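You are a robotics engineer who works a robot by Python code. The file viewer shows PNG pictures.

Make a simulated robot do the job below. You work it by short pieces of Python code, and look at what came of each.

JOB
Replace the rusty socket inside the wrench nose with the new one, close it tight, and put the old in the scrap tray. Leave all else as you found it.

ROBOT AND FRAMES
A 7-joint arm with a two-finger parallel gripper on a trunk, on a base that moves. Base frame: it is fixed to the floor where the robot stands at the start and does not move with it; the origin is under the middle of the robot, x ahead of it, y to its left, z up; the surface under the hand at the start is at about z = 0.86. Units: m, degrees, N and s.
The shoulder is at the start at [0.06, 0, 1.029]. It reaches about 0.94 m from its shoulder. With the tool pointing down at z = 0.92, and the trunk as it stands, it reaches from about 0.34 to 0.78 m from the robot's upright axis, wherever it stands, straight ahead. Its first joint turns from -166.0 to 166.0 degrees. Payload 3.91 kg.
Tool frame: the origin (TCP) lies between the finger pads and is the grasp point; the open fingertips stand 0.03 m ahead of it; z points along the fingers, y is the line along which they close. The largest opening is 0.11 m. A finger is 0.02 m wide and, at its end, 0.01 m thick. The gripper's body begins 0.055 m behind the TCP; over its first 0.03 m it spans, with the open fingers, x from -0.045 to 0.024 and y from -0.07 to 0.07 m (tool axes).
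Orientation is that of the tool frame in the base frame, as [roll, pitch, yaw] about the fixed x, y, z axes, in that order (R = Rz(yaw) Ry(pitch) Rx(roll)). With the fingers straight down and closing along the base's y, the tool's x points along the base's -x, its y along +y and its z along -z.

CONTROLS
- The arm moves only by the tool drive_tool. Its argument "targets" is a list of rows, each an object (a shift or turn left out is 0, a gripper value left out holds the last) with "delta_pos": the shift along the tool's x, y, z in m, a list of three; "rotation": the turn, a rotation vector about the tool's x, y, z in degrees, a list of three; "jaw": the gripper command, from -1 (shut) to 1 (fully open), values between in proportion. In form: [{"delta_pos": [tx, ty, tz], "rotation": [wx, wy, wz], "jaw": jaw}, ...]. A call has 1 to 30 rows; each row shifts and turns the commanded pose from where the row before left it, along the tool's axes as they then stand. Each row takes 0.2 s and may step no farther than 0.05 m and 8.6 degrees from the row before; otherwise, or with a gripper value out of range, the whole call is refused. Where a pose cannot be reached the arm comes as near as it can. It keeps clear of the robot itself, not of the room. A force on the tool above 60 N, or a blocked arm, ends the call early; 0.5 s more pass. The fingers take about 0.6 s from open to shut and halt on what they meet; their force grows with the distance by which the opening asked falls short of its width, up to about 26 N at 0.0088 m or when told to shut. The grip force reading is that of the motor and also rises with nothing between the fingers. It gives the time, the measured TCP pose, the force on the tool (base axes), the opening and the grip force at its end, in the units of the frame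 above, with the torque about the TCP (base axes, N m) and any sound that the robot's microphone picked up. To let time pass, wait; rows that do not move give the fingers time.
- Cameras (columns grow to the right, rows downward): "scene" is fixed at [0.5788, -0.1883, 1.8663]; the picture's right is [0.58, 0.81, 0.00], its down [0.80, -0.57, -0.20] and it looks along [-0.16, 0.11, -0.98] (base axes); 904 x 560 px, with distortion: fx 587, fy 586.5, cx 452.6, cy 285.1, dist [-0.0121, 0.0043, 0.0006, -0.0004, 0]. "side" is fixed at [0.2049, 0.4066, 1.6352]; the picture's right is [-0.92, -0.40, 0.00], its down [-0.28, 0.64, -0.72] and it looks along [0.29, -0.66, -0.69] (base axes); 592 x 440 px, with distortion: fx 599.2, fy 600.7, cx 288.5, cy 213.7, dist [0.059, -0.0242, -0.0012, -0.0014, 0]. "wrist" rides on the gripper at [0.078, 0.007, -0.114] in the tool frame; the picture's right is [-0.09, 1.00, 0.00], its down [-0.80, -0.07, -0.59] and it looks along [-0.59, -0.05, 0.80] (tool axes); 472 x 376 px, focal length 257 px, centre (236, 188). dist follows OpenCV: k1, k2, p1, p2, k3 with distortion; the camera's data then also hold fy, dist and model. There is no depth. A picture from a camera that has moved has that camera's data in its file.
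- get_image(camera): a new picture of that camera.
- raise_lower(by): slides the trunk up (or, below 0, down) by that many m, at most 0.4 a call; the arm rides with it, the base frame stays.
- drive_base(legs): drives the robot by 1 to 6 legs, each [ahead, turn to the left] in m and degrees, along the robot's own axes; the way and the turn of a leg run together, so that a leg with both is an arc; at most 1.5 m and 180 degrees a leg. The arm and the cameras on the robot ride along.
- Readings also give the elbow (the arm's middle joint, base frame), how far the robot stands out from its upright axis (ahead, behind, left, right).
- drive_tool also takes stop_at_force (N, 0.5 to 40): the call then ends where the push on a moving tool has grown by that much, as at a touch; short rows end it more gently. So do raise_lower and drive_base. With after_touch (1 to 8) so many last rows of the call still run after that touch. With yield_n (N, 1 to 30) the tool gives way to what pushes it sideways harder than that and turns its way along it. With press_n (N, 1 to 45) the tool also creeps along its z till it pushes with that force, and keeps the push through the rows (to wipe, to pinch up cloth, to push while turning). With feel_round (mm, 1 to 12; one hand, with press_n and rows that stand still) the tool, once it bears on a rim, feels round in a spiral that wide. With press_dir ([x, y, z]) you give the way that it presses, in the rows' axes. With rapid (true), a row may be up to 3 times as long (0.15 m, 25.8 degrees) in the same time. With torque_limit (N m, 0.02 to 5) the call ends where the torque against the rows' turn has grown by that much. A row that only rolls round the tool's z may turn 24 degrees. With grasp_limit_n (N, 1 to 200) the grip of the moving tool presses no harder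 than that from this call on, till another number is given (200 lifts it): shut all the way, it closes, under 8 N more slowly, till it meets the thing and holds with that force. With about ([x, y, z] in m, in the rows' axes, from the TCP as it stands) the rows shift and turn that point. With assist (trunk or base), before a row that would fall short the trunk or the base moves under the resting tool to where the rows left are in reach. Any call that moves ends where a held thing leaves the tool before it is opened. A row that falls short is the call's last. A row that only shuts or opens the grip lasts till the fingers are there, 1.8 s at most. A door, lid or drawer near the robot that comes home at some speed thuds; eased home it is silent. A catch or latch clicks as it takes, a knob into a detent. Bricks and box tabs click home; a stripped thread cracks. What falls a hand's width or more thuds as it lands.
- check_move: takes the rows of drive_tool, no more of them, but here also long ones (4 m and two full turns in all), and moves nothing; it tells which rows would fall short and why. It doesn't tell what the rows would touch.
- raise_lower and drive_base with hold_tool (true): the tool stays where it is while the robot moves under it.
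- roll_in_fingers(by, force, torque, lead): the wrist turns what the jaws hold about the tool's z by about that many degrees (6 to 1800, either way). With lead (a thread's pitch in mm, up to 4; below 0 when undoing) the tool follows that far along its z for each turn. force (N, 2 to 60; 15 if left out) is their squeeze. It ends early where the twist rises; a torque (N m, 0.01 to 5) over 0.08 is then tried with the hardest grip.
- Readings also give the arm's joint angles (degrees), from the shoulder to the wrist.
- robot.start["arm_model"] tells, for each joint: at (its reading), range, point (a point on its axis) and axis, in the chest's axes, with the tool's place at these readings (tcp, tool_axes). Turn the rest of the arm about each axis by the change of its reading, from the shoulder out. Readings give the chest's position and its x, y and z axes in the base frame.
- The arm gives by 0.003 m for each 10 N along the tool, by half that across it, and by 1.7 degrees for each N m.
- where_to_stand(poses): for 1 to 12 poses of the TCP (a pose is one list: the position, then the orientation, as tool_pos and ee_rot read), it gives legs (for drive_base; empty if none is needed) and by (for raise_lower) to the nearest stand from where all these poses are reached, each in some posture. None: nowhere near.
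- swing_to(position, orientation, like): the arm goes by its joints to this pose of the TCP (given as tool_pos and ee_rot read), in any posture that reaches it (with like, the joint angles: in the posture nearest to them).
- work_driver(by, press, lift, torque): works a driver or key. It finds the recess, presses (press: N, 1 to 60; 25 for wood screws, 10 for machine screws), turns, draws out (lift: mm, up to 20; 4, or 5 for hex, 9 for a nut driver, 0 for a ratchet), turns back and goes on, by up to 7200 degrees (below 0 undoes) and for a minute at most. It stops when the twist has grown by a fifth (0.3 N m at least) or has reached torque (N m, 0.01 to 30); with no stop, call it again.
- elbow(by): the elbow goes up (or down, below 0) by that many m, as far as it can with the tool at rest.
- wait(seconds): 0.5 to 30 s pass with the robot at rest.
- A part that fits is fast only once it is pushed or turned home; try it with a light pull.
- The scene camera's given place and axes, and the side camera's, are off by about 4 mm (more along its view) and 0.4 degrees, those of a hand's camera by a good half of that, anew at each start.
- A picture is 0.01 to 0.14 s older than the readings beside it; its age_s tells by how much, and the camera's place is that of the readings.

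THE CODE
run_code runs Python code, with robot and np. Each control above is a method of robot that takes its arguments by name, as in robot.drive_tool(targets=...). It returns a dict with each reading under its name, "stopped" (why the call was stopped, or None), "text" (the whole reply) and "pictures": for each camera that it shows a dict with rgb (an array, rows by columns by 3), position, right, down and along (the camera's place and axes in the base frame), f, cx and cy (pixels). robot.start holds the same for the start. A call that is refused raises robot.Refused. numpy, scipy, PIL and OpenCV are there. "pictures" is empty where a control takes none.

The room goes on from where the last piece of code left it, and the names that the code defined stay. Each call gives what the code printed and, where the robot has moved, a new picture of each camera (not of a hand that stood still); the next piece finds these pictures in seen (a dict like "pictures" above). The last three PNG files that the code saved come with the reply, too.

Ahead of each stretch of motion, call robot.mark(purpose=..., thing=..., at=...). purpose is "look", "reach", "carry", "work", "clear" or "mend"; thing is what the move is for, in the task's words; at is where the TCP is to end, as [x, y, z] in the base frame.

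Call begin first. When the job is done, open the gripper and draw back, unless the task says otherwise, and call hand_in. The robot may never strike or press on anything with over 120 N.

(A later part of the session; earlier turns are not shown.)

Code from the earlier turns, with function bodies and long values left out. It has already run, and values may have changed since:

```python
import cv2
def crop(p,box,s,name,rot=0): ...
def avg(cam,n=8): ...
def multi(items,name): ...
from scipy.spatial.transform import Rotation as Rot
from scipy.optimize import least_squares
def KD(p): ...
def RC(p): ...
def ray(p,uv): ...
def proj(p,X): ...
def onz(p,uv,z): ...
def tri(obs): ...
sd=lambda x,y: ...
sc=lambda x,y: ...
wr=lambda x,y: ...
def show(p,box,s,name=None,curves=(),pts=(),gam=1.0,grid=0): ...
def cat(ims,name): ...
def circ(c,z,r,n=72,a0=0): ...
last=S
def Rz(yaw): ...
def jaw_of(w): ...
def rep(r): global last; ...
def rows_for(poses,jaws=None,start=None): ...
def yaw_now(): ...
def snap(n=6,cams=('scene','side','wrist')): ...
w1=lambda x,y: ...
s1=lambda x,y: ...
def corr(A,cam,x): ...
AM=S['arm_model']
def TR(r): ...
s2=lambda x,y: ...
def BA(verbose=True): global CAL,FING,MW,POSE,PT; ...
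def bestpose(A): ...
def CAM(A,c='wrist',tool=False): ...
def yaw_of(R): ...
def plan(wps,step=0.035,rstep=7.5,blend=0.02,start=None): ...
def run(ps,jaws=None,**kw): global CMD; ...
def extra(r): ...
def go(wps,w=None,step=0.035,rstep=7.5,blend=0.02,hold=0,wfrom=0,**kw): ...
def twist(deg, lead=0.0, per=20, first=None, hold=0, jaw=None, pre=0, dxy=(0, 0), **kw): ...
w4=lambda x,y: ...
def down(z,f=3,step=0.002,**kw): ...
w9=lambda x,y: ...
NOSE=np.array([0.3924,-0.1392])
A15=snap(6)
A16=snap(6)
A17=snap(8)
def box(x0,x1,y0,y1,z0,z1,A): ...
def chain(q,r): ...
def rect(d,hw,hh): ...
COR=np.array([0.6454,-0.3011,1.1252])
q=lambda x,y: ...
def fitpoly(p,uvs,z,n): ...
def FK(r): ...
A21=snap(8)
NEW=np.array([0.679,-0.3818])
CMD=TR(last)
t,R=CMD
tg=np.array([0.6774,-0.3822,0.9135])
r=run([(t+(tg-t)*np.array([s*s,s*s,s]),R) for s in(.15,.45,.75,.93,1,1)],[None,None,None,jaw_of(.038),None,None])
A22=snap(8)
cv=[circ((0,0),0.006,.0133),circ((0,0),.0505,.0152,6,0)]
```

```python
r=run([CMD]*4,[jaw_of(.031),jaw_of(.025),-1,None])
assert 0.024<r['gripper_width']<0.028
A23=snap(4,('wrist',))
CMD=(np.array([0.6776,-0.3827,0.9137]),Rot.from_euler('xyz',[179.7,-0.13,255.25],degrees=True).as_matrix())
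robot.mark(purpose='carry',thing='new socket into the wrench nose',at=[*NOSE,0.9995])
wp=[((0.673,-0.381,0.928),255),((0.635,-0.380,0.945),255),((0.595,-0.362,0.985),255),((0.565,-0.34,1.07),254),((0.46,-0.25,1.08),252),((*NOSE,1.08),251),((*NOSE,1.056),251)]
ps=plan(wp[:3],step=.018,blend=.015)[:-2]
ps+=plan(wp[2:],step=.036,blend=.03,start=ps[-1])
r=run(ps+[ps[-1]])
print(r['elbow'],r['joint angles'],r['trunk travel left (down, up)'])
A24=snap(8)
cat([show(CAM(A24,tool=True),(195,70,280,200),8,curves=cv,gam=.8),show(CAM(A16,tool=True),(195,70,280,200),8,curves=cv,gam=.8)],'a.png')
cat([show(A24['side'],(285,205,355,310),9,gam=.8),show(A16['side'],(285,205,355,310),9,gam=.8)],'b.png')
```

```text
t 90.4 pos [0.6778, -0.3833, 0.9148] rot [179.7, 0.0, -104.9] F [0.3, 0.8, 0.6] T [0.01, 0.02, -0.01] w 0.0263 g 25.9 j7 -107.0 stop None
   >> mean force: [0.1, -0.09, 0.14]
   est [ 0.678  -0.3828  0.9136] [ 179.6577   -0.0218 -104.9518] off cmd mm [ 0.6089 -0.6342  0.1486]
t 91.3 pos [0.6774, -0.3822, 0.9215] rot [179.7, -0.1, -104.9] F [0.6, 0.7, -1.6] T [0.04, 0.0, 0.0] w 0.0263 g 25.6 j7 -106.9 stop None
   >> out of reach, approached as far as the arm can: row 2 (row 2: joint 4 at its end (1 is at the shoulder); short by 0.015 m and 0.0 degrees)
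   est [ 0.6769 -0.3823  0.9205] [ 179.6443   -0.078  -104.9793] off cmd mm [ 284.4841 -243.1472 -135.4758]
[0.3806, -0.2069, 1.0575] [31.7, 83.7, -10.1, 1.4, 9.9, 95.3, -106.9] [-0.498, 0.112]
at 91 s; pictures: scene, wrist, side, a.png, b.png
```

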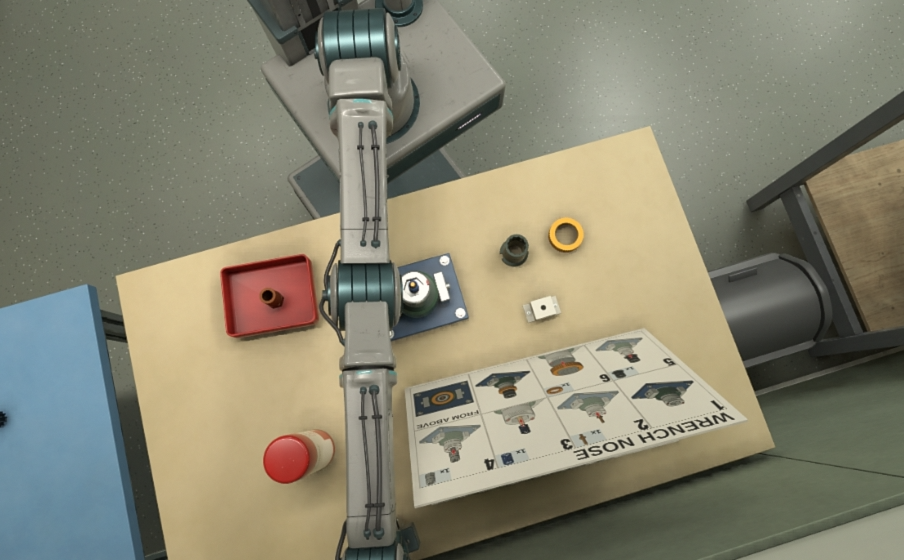

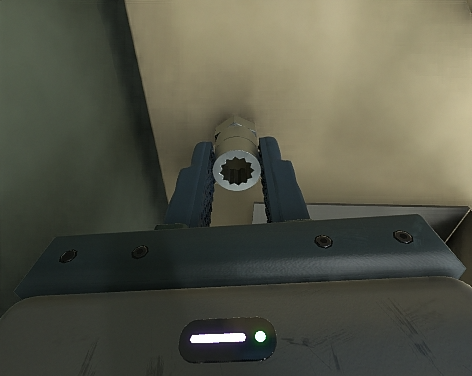

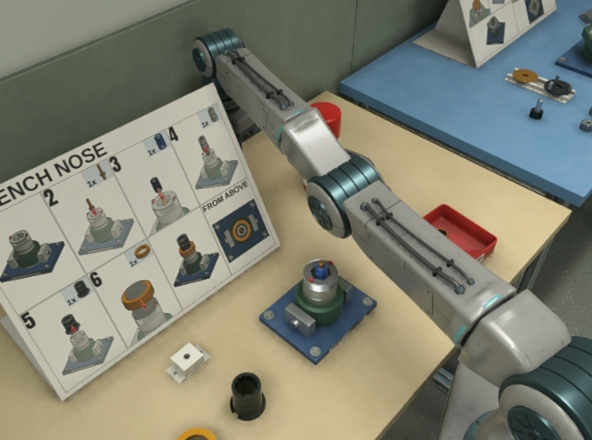

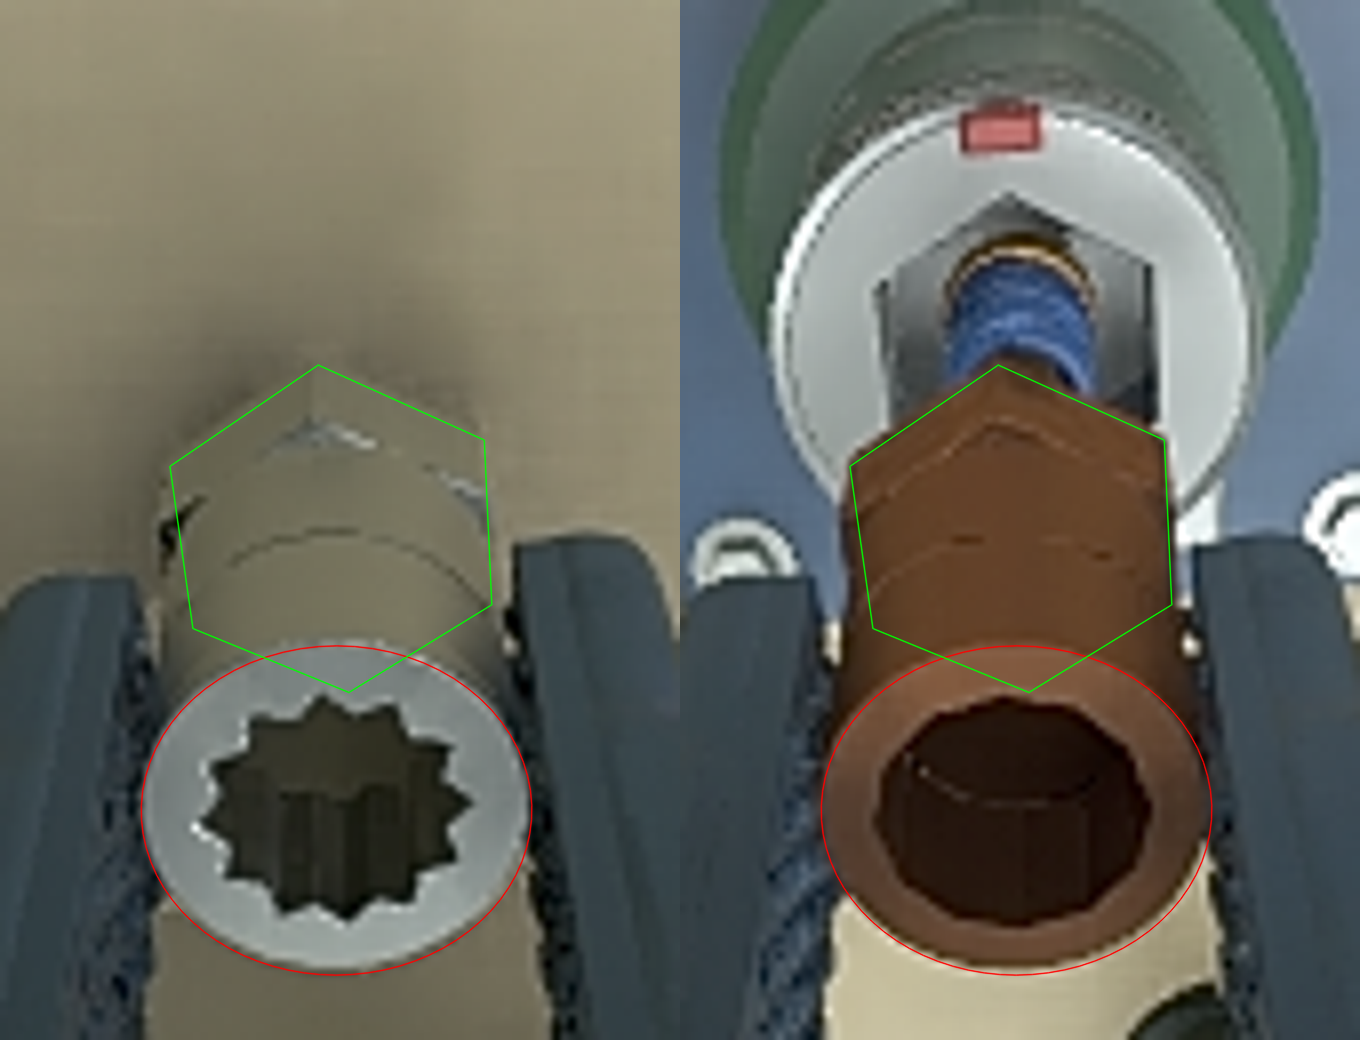

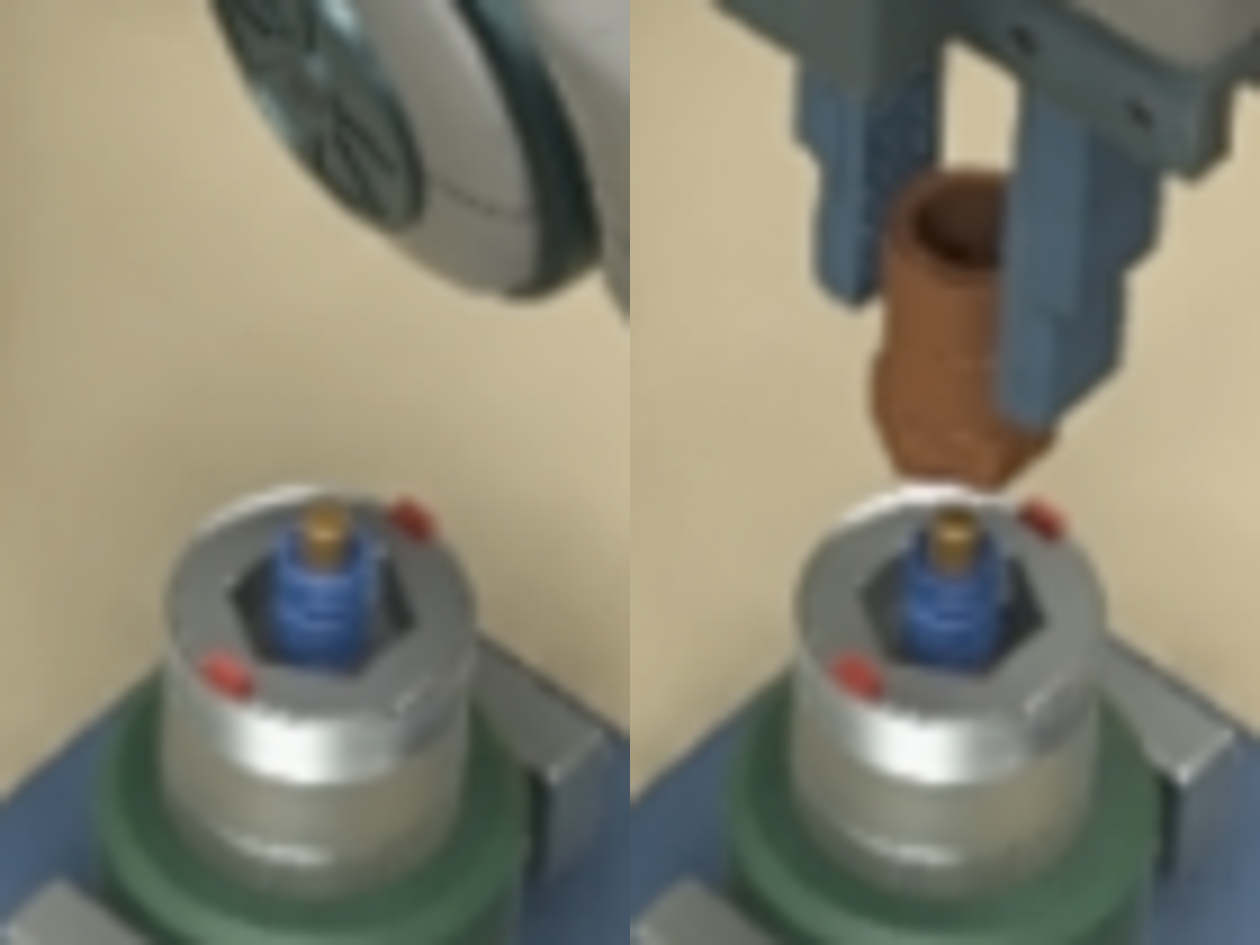

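```python
CMD=TR(last)
q0=np.array(last['joint angles'])
def ik(tg,yaw,qs):
    def res(q):
        _,_,t,R=chain(q,last);return np.r_[(t-tg)*1000,Rot.from_matrix(R@Rz(yaw).T).as_rotvec(degrees=True)*5,(q-qs)*np.array([.001,.001,.3,.001,.001,.001,.001])]
    return least_squares(res,qs).x
for tg in [(0.635,-0.380,0.95),(0.60,-0.365,0.99)]:
    q1=ik(np.array(tg),255,np.array([30,55,-10.1,50,9,75,-110.]));print(tg,q1.round(1))
    for s in np.linspace(0,1,11):
        P_,Ax,t,R=chain(q0+(q1-q0)*s,last);W=P_[5];f=Ax[4];sd_=Ax[5];u=np.cross(f,sd_)
        print('  ',t,Rot.from_matrix(R).as_euler('xyz',degrees=True).round(1),'elbow',P_[3],'corner',np.array([(COR-W)@v for v in(f,sd_,u)]))
    print(robot.check_move(targets=rows_for([(np.array(tg),Rz(255))],None,CMD))['text'])
```

```text
(0.635, -0.38, 0.95) [  29.4   58.8  -10.1   48.4    9.    73.4 -112.3]
   [ 0.676  -0.3833  0.9214] [ 179.6   -0.1 -105.1] elbow [ 0.3808 -0.2064  1.0593] corner [-0.0706  0.0529  0.005 ]
   [ 0.6765 -0.3862  0.9251] [ 179.6   -0.1 -105.1] elbow [ 0.3811 -0.2048  1.0759] corner [-0.0733  0.0544 -0.0011]
   [ 0.6759 -0.3884  0.9285] [ 179.7   -0.1 -105.1] elbow [ 0.3808 -0.2029  1.0924] corner [-0.0743  0.0558 -0.0073]
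   [ 0.6743 -0.3899  0.9319] [ 179.7   -0.1 -105.2] elbow [ 0.3799 -0.2005  1.1088] corner [-0.0738  0.0572 -0.0135]
   [ 0.6717 -0.3907  0.9351] [ 179.8   -0.1 -105.2] elbow [ 0.3784 -0.1979  1.1252] corner [-0.0717  0.0587 -0.0193]
   [ 0.668  -0.3908  0.9381] [ 179.8   -0.1 -105.2] elbow [ 0.3762 -0.1949  1.1414] corner [-0.0681  0.0602 -0.0247]
   [ 0.6634 -0.3901  0.9409] [ 179.9   -0.1 -105.2] elbow [ 0.3734 -0.1916  1.1574] corner [-0.063   0.0618 -0.0296]
   [ 0.6577 -0.3887  0.9435] [ 179.9   -0.1 -105.2] elbow [ 0.37   -0.1879  1.1733] corner [-0.0565  0.0635 -0.0336]
   [ 0.6511 -0.3866  0.9459] [ 179.9   -0.1 -105.1] elbow [ 0.366  -0.1839  1.1889] corner [-0.0487  0.0652 -0.0368]
   [ 0.6435 -0.3837  0.9481] [ 180.    -0.  -105.1] elbow [ 0.3614 -0.1797  1.2043] corner [-0.0396  0.0671 -0.0389]
   [ 0.635 -0.38   0.95 ] [-180.   -0. -105.] elbow [ 0.3561 -0.1751  1.2194] corner [-0.0293  0.0691 -0.0399]
would fall short: row 1 (row 1: joint 4 at its end (1 is at the shoulder); short by 0.049 m and 0.0 degrees; another posture of the arm reaches the last pose; with assist the robot looks for a place from which the rows are in reach)
(0.6, -0.365, 0.99) [  29.    48.9  -10.1   61.1    8.1   70.6 -113.4]
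   [ 0.676  -0.3833  0.9214] [ 179.6   -0.1 -105.1] elbow [ 0.3808 -0.2064  1.0593] corner [-0.0706  0.0529  0.005 ]
   [ 0.6758 -0.387   0.93  ] [ 179.6   -0.1 -105.2] elbow [ 0.3809 -0.2043  1.0824] corner [-0.0735  0.055  -0.0064]
   [ 0.6739 -0.3895  0.9384] [ 179.7   -0.2 -105.3] elbow [ 0.3798 -0.2016  1.1055] corner [-0.0735  0.0571 -0.0178]
   [ 0.6703 -0.3909  0.9465] [ 179.7   -0.2 -105.4] elbow [ 0.3775 -0.1981  1.1283] corner [-0.0706  0.0592 -0.0288]
   [ 0.665  -0.391   0.9543] [ 179.8   -0.3 -105.4] elbow [ 0.374  -0.194   1.1509] corner [-0.0649  0.0615 -0.0392]
   [ 0.658  -0.3898  0.9616] [ 179.8   -0.3 -105.4] elbow [ 0.3693 -0.1892  1.1732] corner [-0.0566  0.0639 -0.0485]
   [ 0.6494 -0.3874  0.9685] [ 179.8   -0.3 -105.4] elbow [ 0.3634 -0.1838  1.1949] corner [-0.0457  0.0665 -0.0563]
   [ 0.6393 -0.3838  0.9748] [ 179.9   -0.2 -105.4] elbow [ 0.3563 -0.1778  1.2162] corner [-0.0324  0.0692 -0.0624]
   [ 0.6276 -0.3788  0.9805] [ 179.9   -0.2 -105.3] elbow [ 0.348  -0.1713  1.2369] corner [-0.0169  0.072  -0.0664]
   [ 0.6145 -0.3725  0.9856] [ 180.    -0.1 -105.2] elbow [ 0.3386 -0.1642  1.2569] corner [ 0.0004  0.0751 -0.0681]
   [ 0.6   -0.365  0.99 ] [ 180.    0. -105.] elbow [ 0.3282 -0.1566  1.2762] corner [ 0.0194  0.0783 -0.0672]
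would fall short: row 1 (row 1: joint 4 at its end (1 is at the shoulder); short by 0.103 m and 0.0 degrees; another posture of the arm reaches the last pose; with assist the robot looks for a place from which the rows are in reach)
at 91 s; pictures: scene, wrist, side
```

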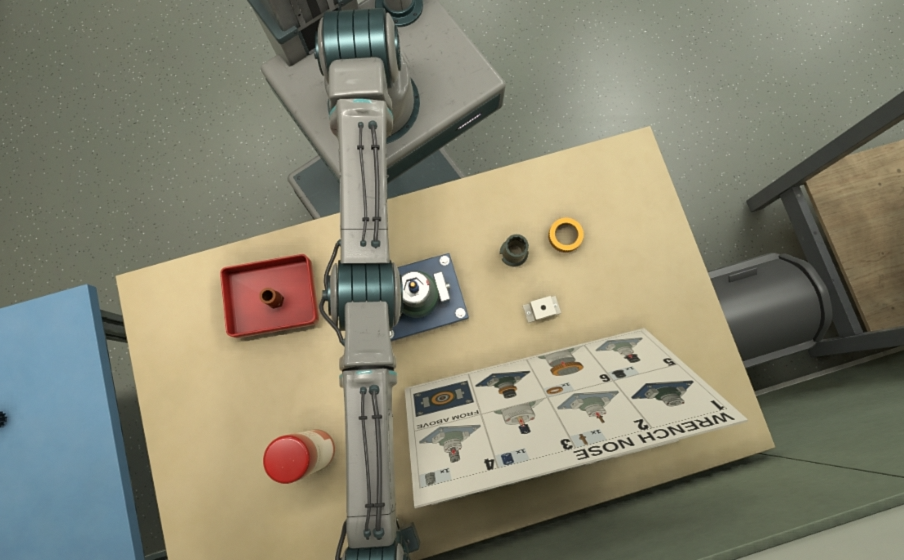

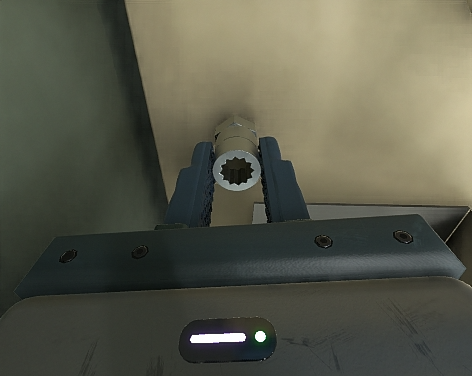

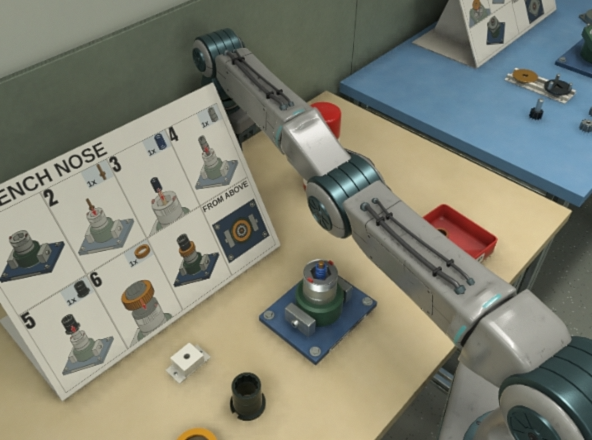

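```python
robot.mark(purpose='carry',thing='new socket into the wrench nose',at=[*NOSE,0.9995])
r=rep(robot.swing_to(position=[0.60,-0.365,0.99],orientation=[180,0,-105],like=[float(a) for a in q1]));print(r['text'])
print(TR(r)[0],Rot.from_matrix(TR(r)[1]).as_euler('xyz',degrees=True))
```

```text
t 93.6 pos [0.601, -0.3647, 0.9892] rot [180.0, -0.1, -104.9] F [-0.1, -0.4, -1.7] T [-0.01, -0.03, -0.02] w 0.0263 g 25.6 j7 -112.7 stop None
time: 93.6
tool_pos: [0.601, -0.3647, 0.9892]
ee_rot: [180.0, -0.1, -104.9]
contact_force: [-0.1, -0.4, -1.7]
torque: [-0.01, -0.03, -0.02]
gripper_width: 0.0263
grasp_force: 25.6
joint angles: [29.6, 48.6, -8.8, 61.3, 6.9, 70.5, -112.7]
elbow: [0.3281, -0.1572, 1.2785]
trunk travel left (down, up): [-0.498, 0.112]
robot x, y, heading: [-0.0021, -0.0021, 0.1]
stands out: [0.661, 0.25, 0.258, 0.465]
chest position: [-0.0005, -0.0006, 1.0532]
chest axes: [[1.0, 0.0, -0.0002], [0.0, 1.0, 0.0002], [0.0002, -0.0002, 1.0]]
[ 0.6005 -0.3643  0.9896] [-179.983    -0.1022 -104.9724]
at 94 s; pictures: scene, wrist, side
```

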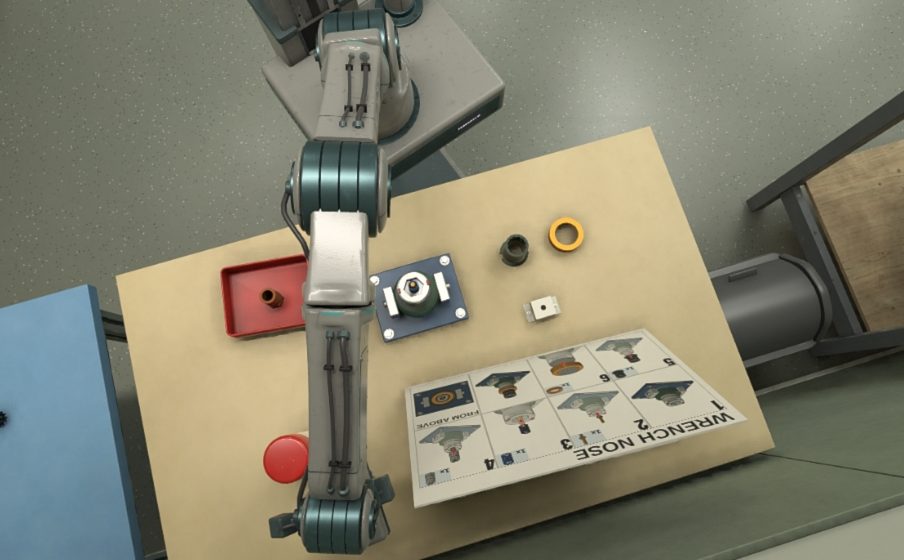

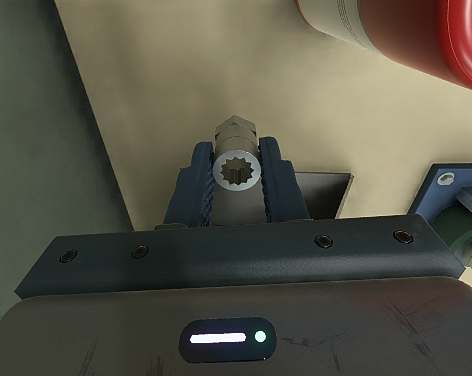

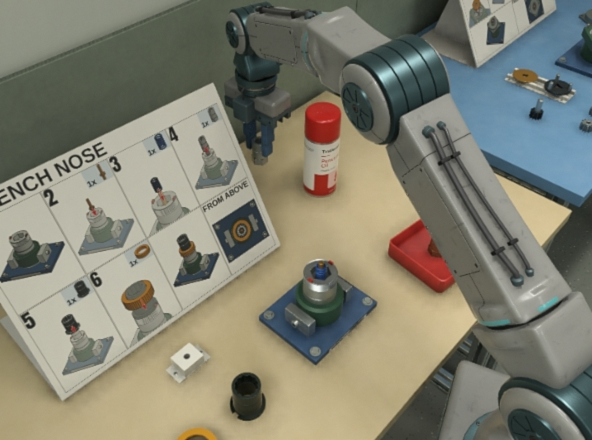

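```python
CMD=(np.array([0.6002,-0.3645,0.9898]),Rz(255))
wp=[((0.565,-0.345,1.06),254),((0.46,-0.25,1.075),252),((*NOSE,1.075),251.2),((*NOSE,1.056),251.2)]
r=go(wp,step=.036,blend=.03,hold=2)
A25=snap(8)
cat([show(CAM(A25,tool=True),(195,70,280,200),8,curves=cv,gam=.8),show(CAM(A16,tool=True),(195,70,280,200),8,curves=cv,gam=.8)],'a.png')
cat([show(A25['side'],(285,205,355,310),9,gam=.8),show(A16['side'],(285,205,355,310),9,gam=.8)],'b.png')
def shift(A,B,box,cam='wrist',m=8):
    # where the patch of B is found in A, minus where it is in B
    a=cv2.resize(A[cam]['rgb'],None,fx=8,fy=8,interpolation=cv2.INTER_CUBIC);b=cv2.resize(B[cam]['rgb'],None,fx=8,fy=8,interpolation=cv2.INTER_CUBIC)
    x0,y0,x1,y1=[8*v for v in box];M=8*m;ya=max(0,y0-M)
    res=cv2.matchTemplate(a[ya:y1+M,x0-M:x1+M],b[y0:y1,x0:x1],cv2.TM_CCOEFF_NORMED);_,v,_,l=cv2.minMaxLoc(res)
    return (l[0]-M)/8,(l[1]+ya-y0)/8,round(v,2)
for nm,b in [('lug',(222,78,248,96)),('b3',(172,10,192,32)),('b4',(272,2,293,23)),('jaw',(204,30,264,58)),('b1',(272,128,289,142))]: print(nm,shift(A25,A16,b))
print(bestpose(A25)[0],bestpose(A16)[0],bestpose(A15)[0])
```

```text
t 96.5 pos [0.3925, -0.1389, 1.0563] rot [-179.9, -0.1, -108.9] F [0.4, 0.4, -1.1] T [-0.01, -0.01, 0.04] w 0.0263 g 24.8 j7 -94.4 stop None
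   >> mean force: [0.38, -0.5, -1.55]
   est [ 0.3926 -0.1392  1.0562] [-179.993    -0.0447 -108.8293] off cmd mm [ 0.1573 -0.0067  0.2388]
lug (0.0, 0.0, 0.98)
b3 (-0.375, -0.5, 0.94)
b4 (-0.125, -0.125, 0.93)
jaw (-0.25, -0.125, 0.99)
b1 (-0.5, -0.125, 0.94)
[ 0.3927 -0.1393  1.0563] [ 0.3918 -0.1387  1.0569] [ 0.3924 -0.1388  0.9995]
at 97 s; pictures: scene, wrist, side, a.png, b.png
```

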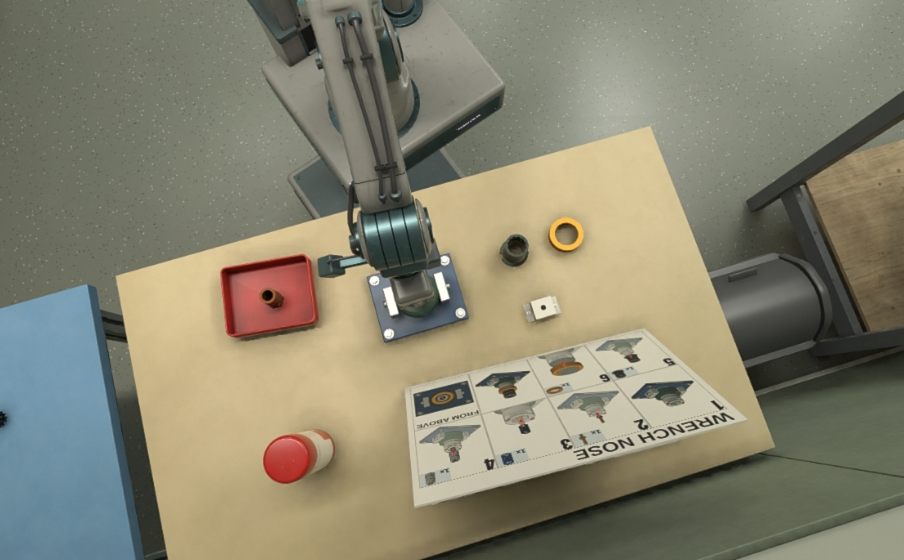

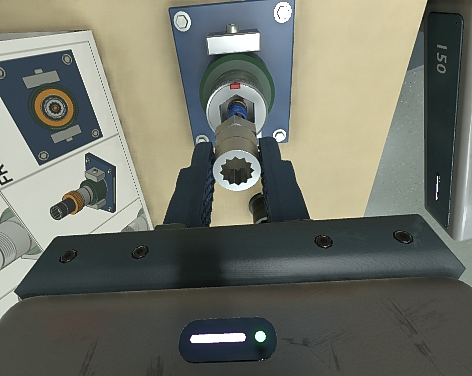

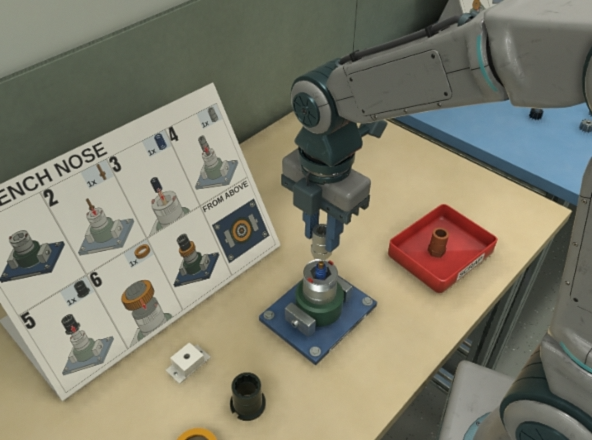

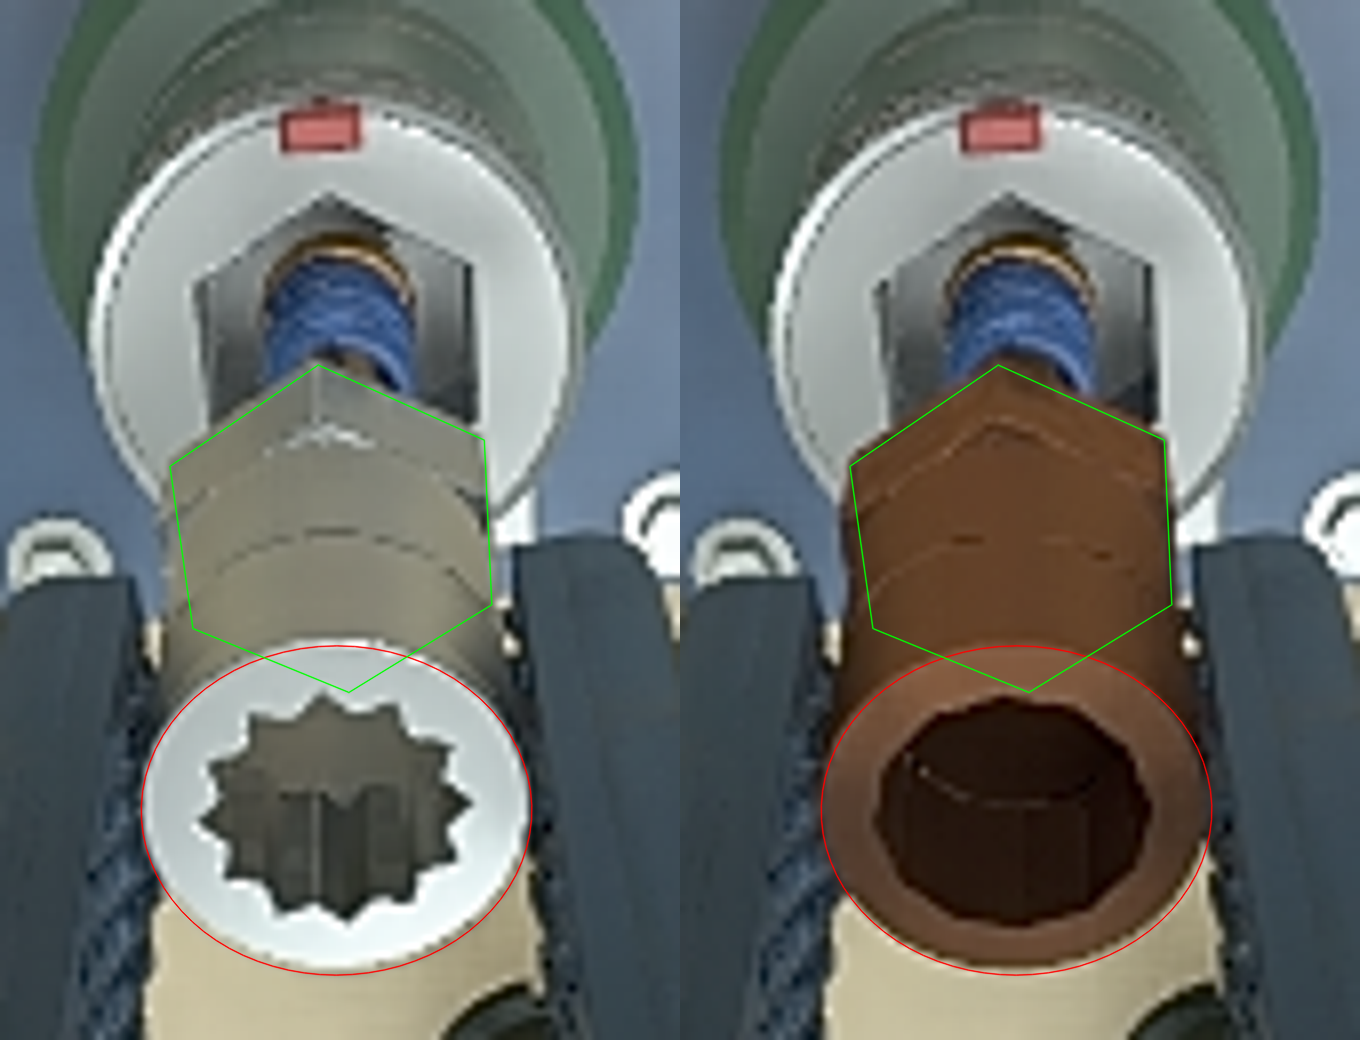

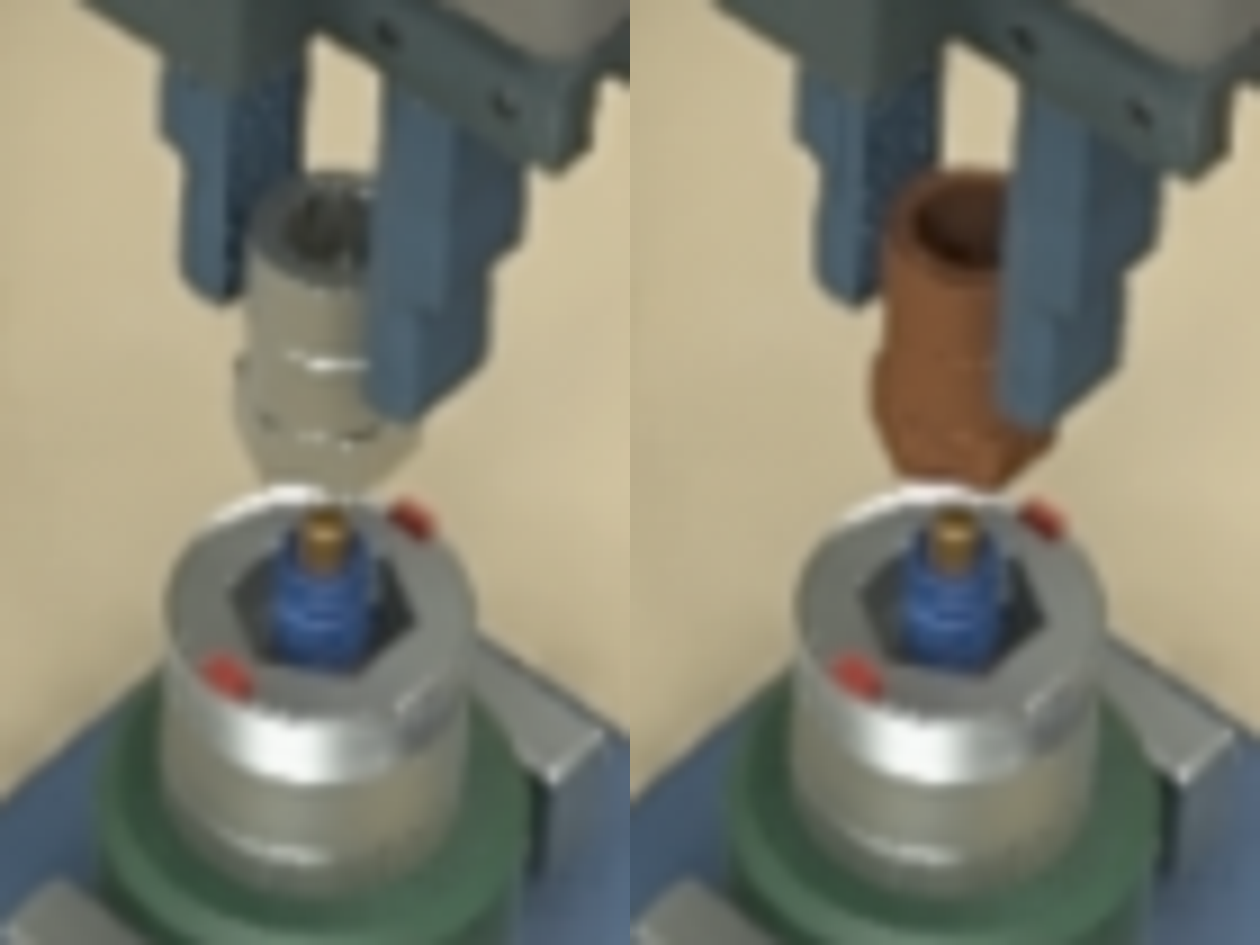

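```python
t,R=CMD
xy=np.array([0.3922,-0.1389])
R2=Rot.from_euler('xyz',[180.1,0.03,251.0],degrees=True).as_matrix()
zs=list(np.arange(1.051,1.030,-.005))+list(np.arange(1.028,0.9955,-.0025))
r=run([(np.r_[xy,z],R2) for z in zs],stop_at_force=4)
A26=snap(8)
cat([show(CAM(A26,tool=True),(195,85,280,200),8,gam=.8),show(CAM(A15,tool=True),(195,85,280,200),8,gam=.8)],'a.png')
cat([show(A26['side'],(285,225,355,320),9,gam=.8),show(A15['side'],(285,225,355,320),9,gam=.8)],'b.png')
```

```text
t 99.7 pos [0.3914, -0.1382, 1.0148] rot [180.0, -0.1, -108.9] F [-0.4, -0.5, 0.6] T [-0.02, 0.01, -0.02] w 0.0263 g 25.5 j7 -94.8 stop stopped in row 13: the force on the tool changed by as much as was asked; the commanded pose now lies on the row's line, as far along as the tool got
   >> stopped in row 13: the force on the tool changed by as much as was asked; the commanded pose now lies on the row's line, as far along as the tool got
   est [ 0.392  -0.1385  1.0149] [-179.98     -0.0212 -108.8825] off cmd mm [0. 0. 0.]
at 100 s; pictures: scene, wrist, side, a.png, b.png
```

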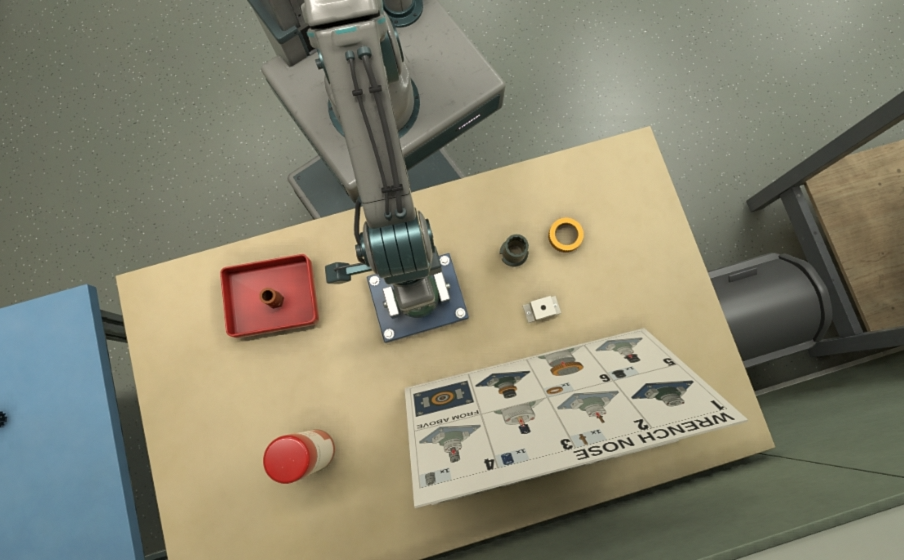

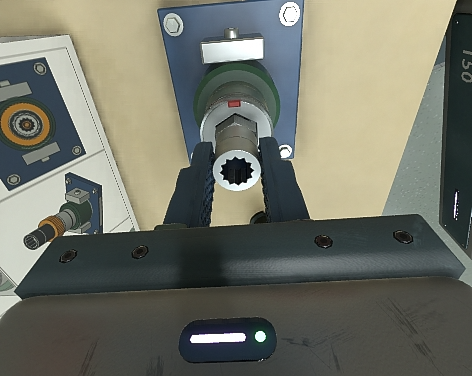

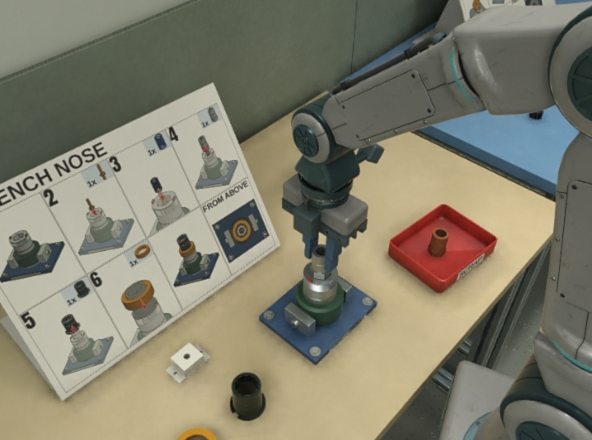

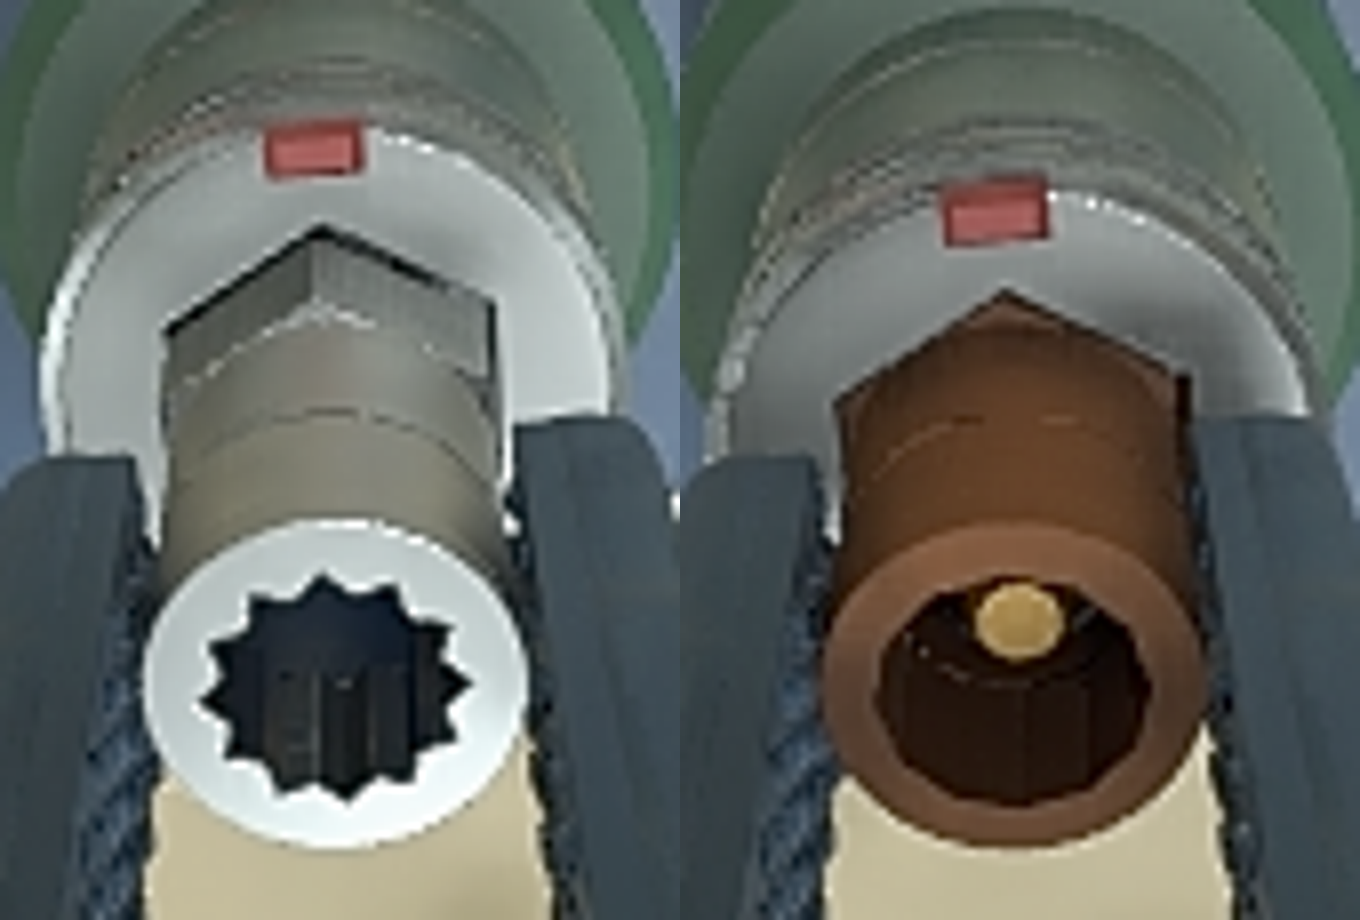

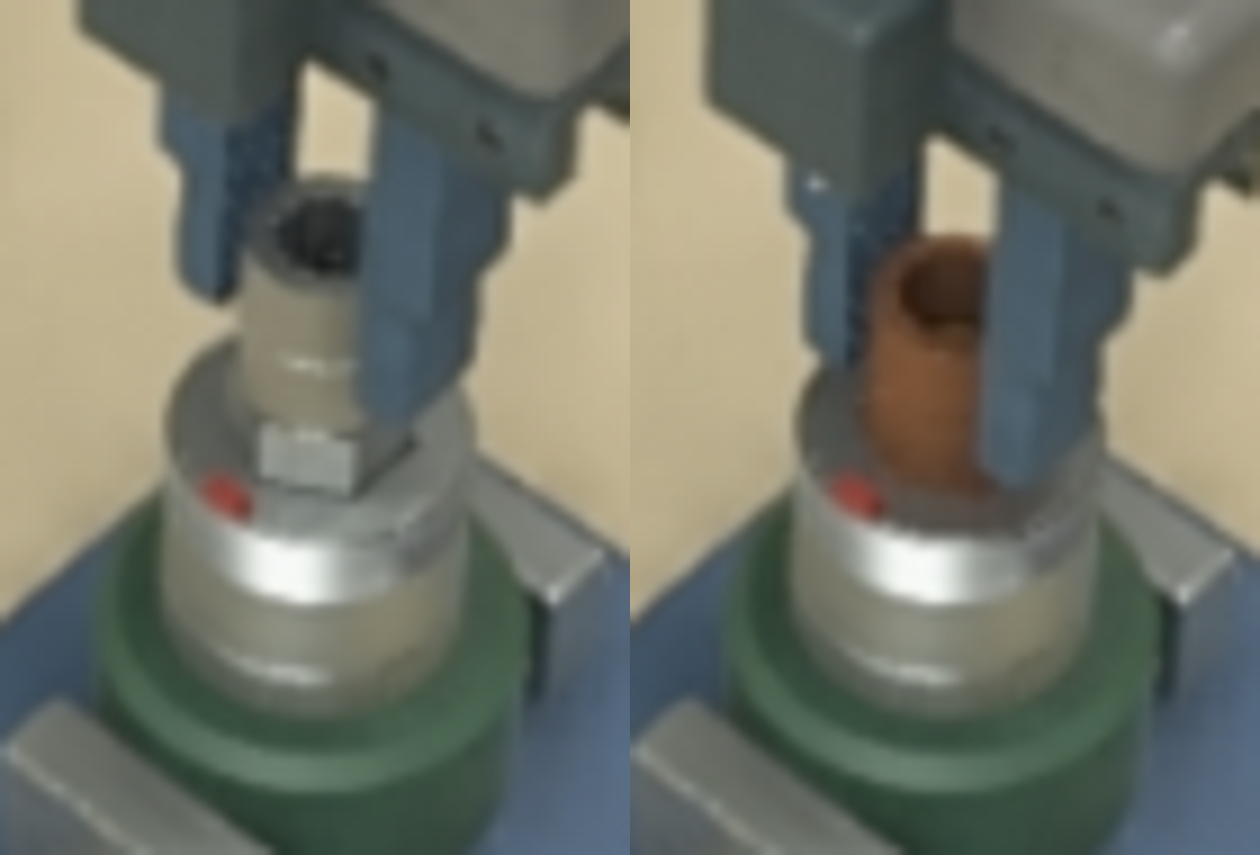

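```python
robot.mark(purpose='work',thing='new socket: seat it in the hex pocket',at=[0.392,-0.1393,0.9995])
CMD=(np.r_[xy,1.0147],R2)
xy=xy+(R2@np.array([0.00055,0.00015,0]))[:2]
zs=[1.0151,1.0148]+list(np.arange(1.0135,0.9955,-.002))
r=run([(np.r_[xy,z],R2) for z in zs],stop_at_force=5)
A27=snap(8)
cat([show(CAM(A27,tool=True),(195,85,280,200),8,gam=.8),show(CAM(A15,tool=True),(195,85,280,200),8,gam=.8)],'a.png')
cat([show(A27['side'],(285,225,355,320),9,gam=.8),show(A15['side'],(285,225,355,320),9,gam=.8)],'b.png')
```

```text
t 101.2 pos [0.3915, -0.1386, 1.013] rot [-179.9, -0.1, -108.9] F [0.1, -0.1, -0.1] T [-0.02, 0.0, -0.02] w 0.0263 g 25.6 j7 -94.9 stop stopped in row 5: the force on the tool changed by as much as was asked; the commanded pose now lies on the row's line, as far along as the tool got
   >> stopped in row 5: the force on the tool changed by as much as was asked; the commanded pose now lies on the row's line, as far along as the tool got
   est [ 0.3915 -0.139   1.0138] [-179.983    -0.0544 -108.8494] off cmd mm [0. 0. 0.]
at 101 s; pictures: scene, wrist, side, a.png, b.png
```

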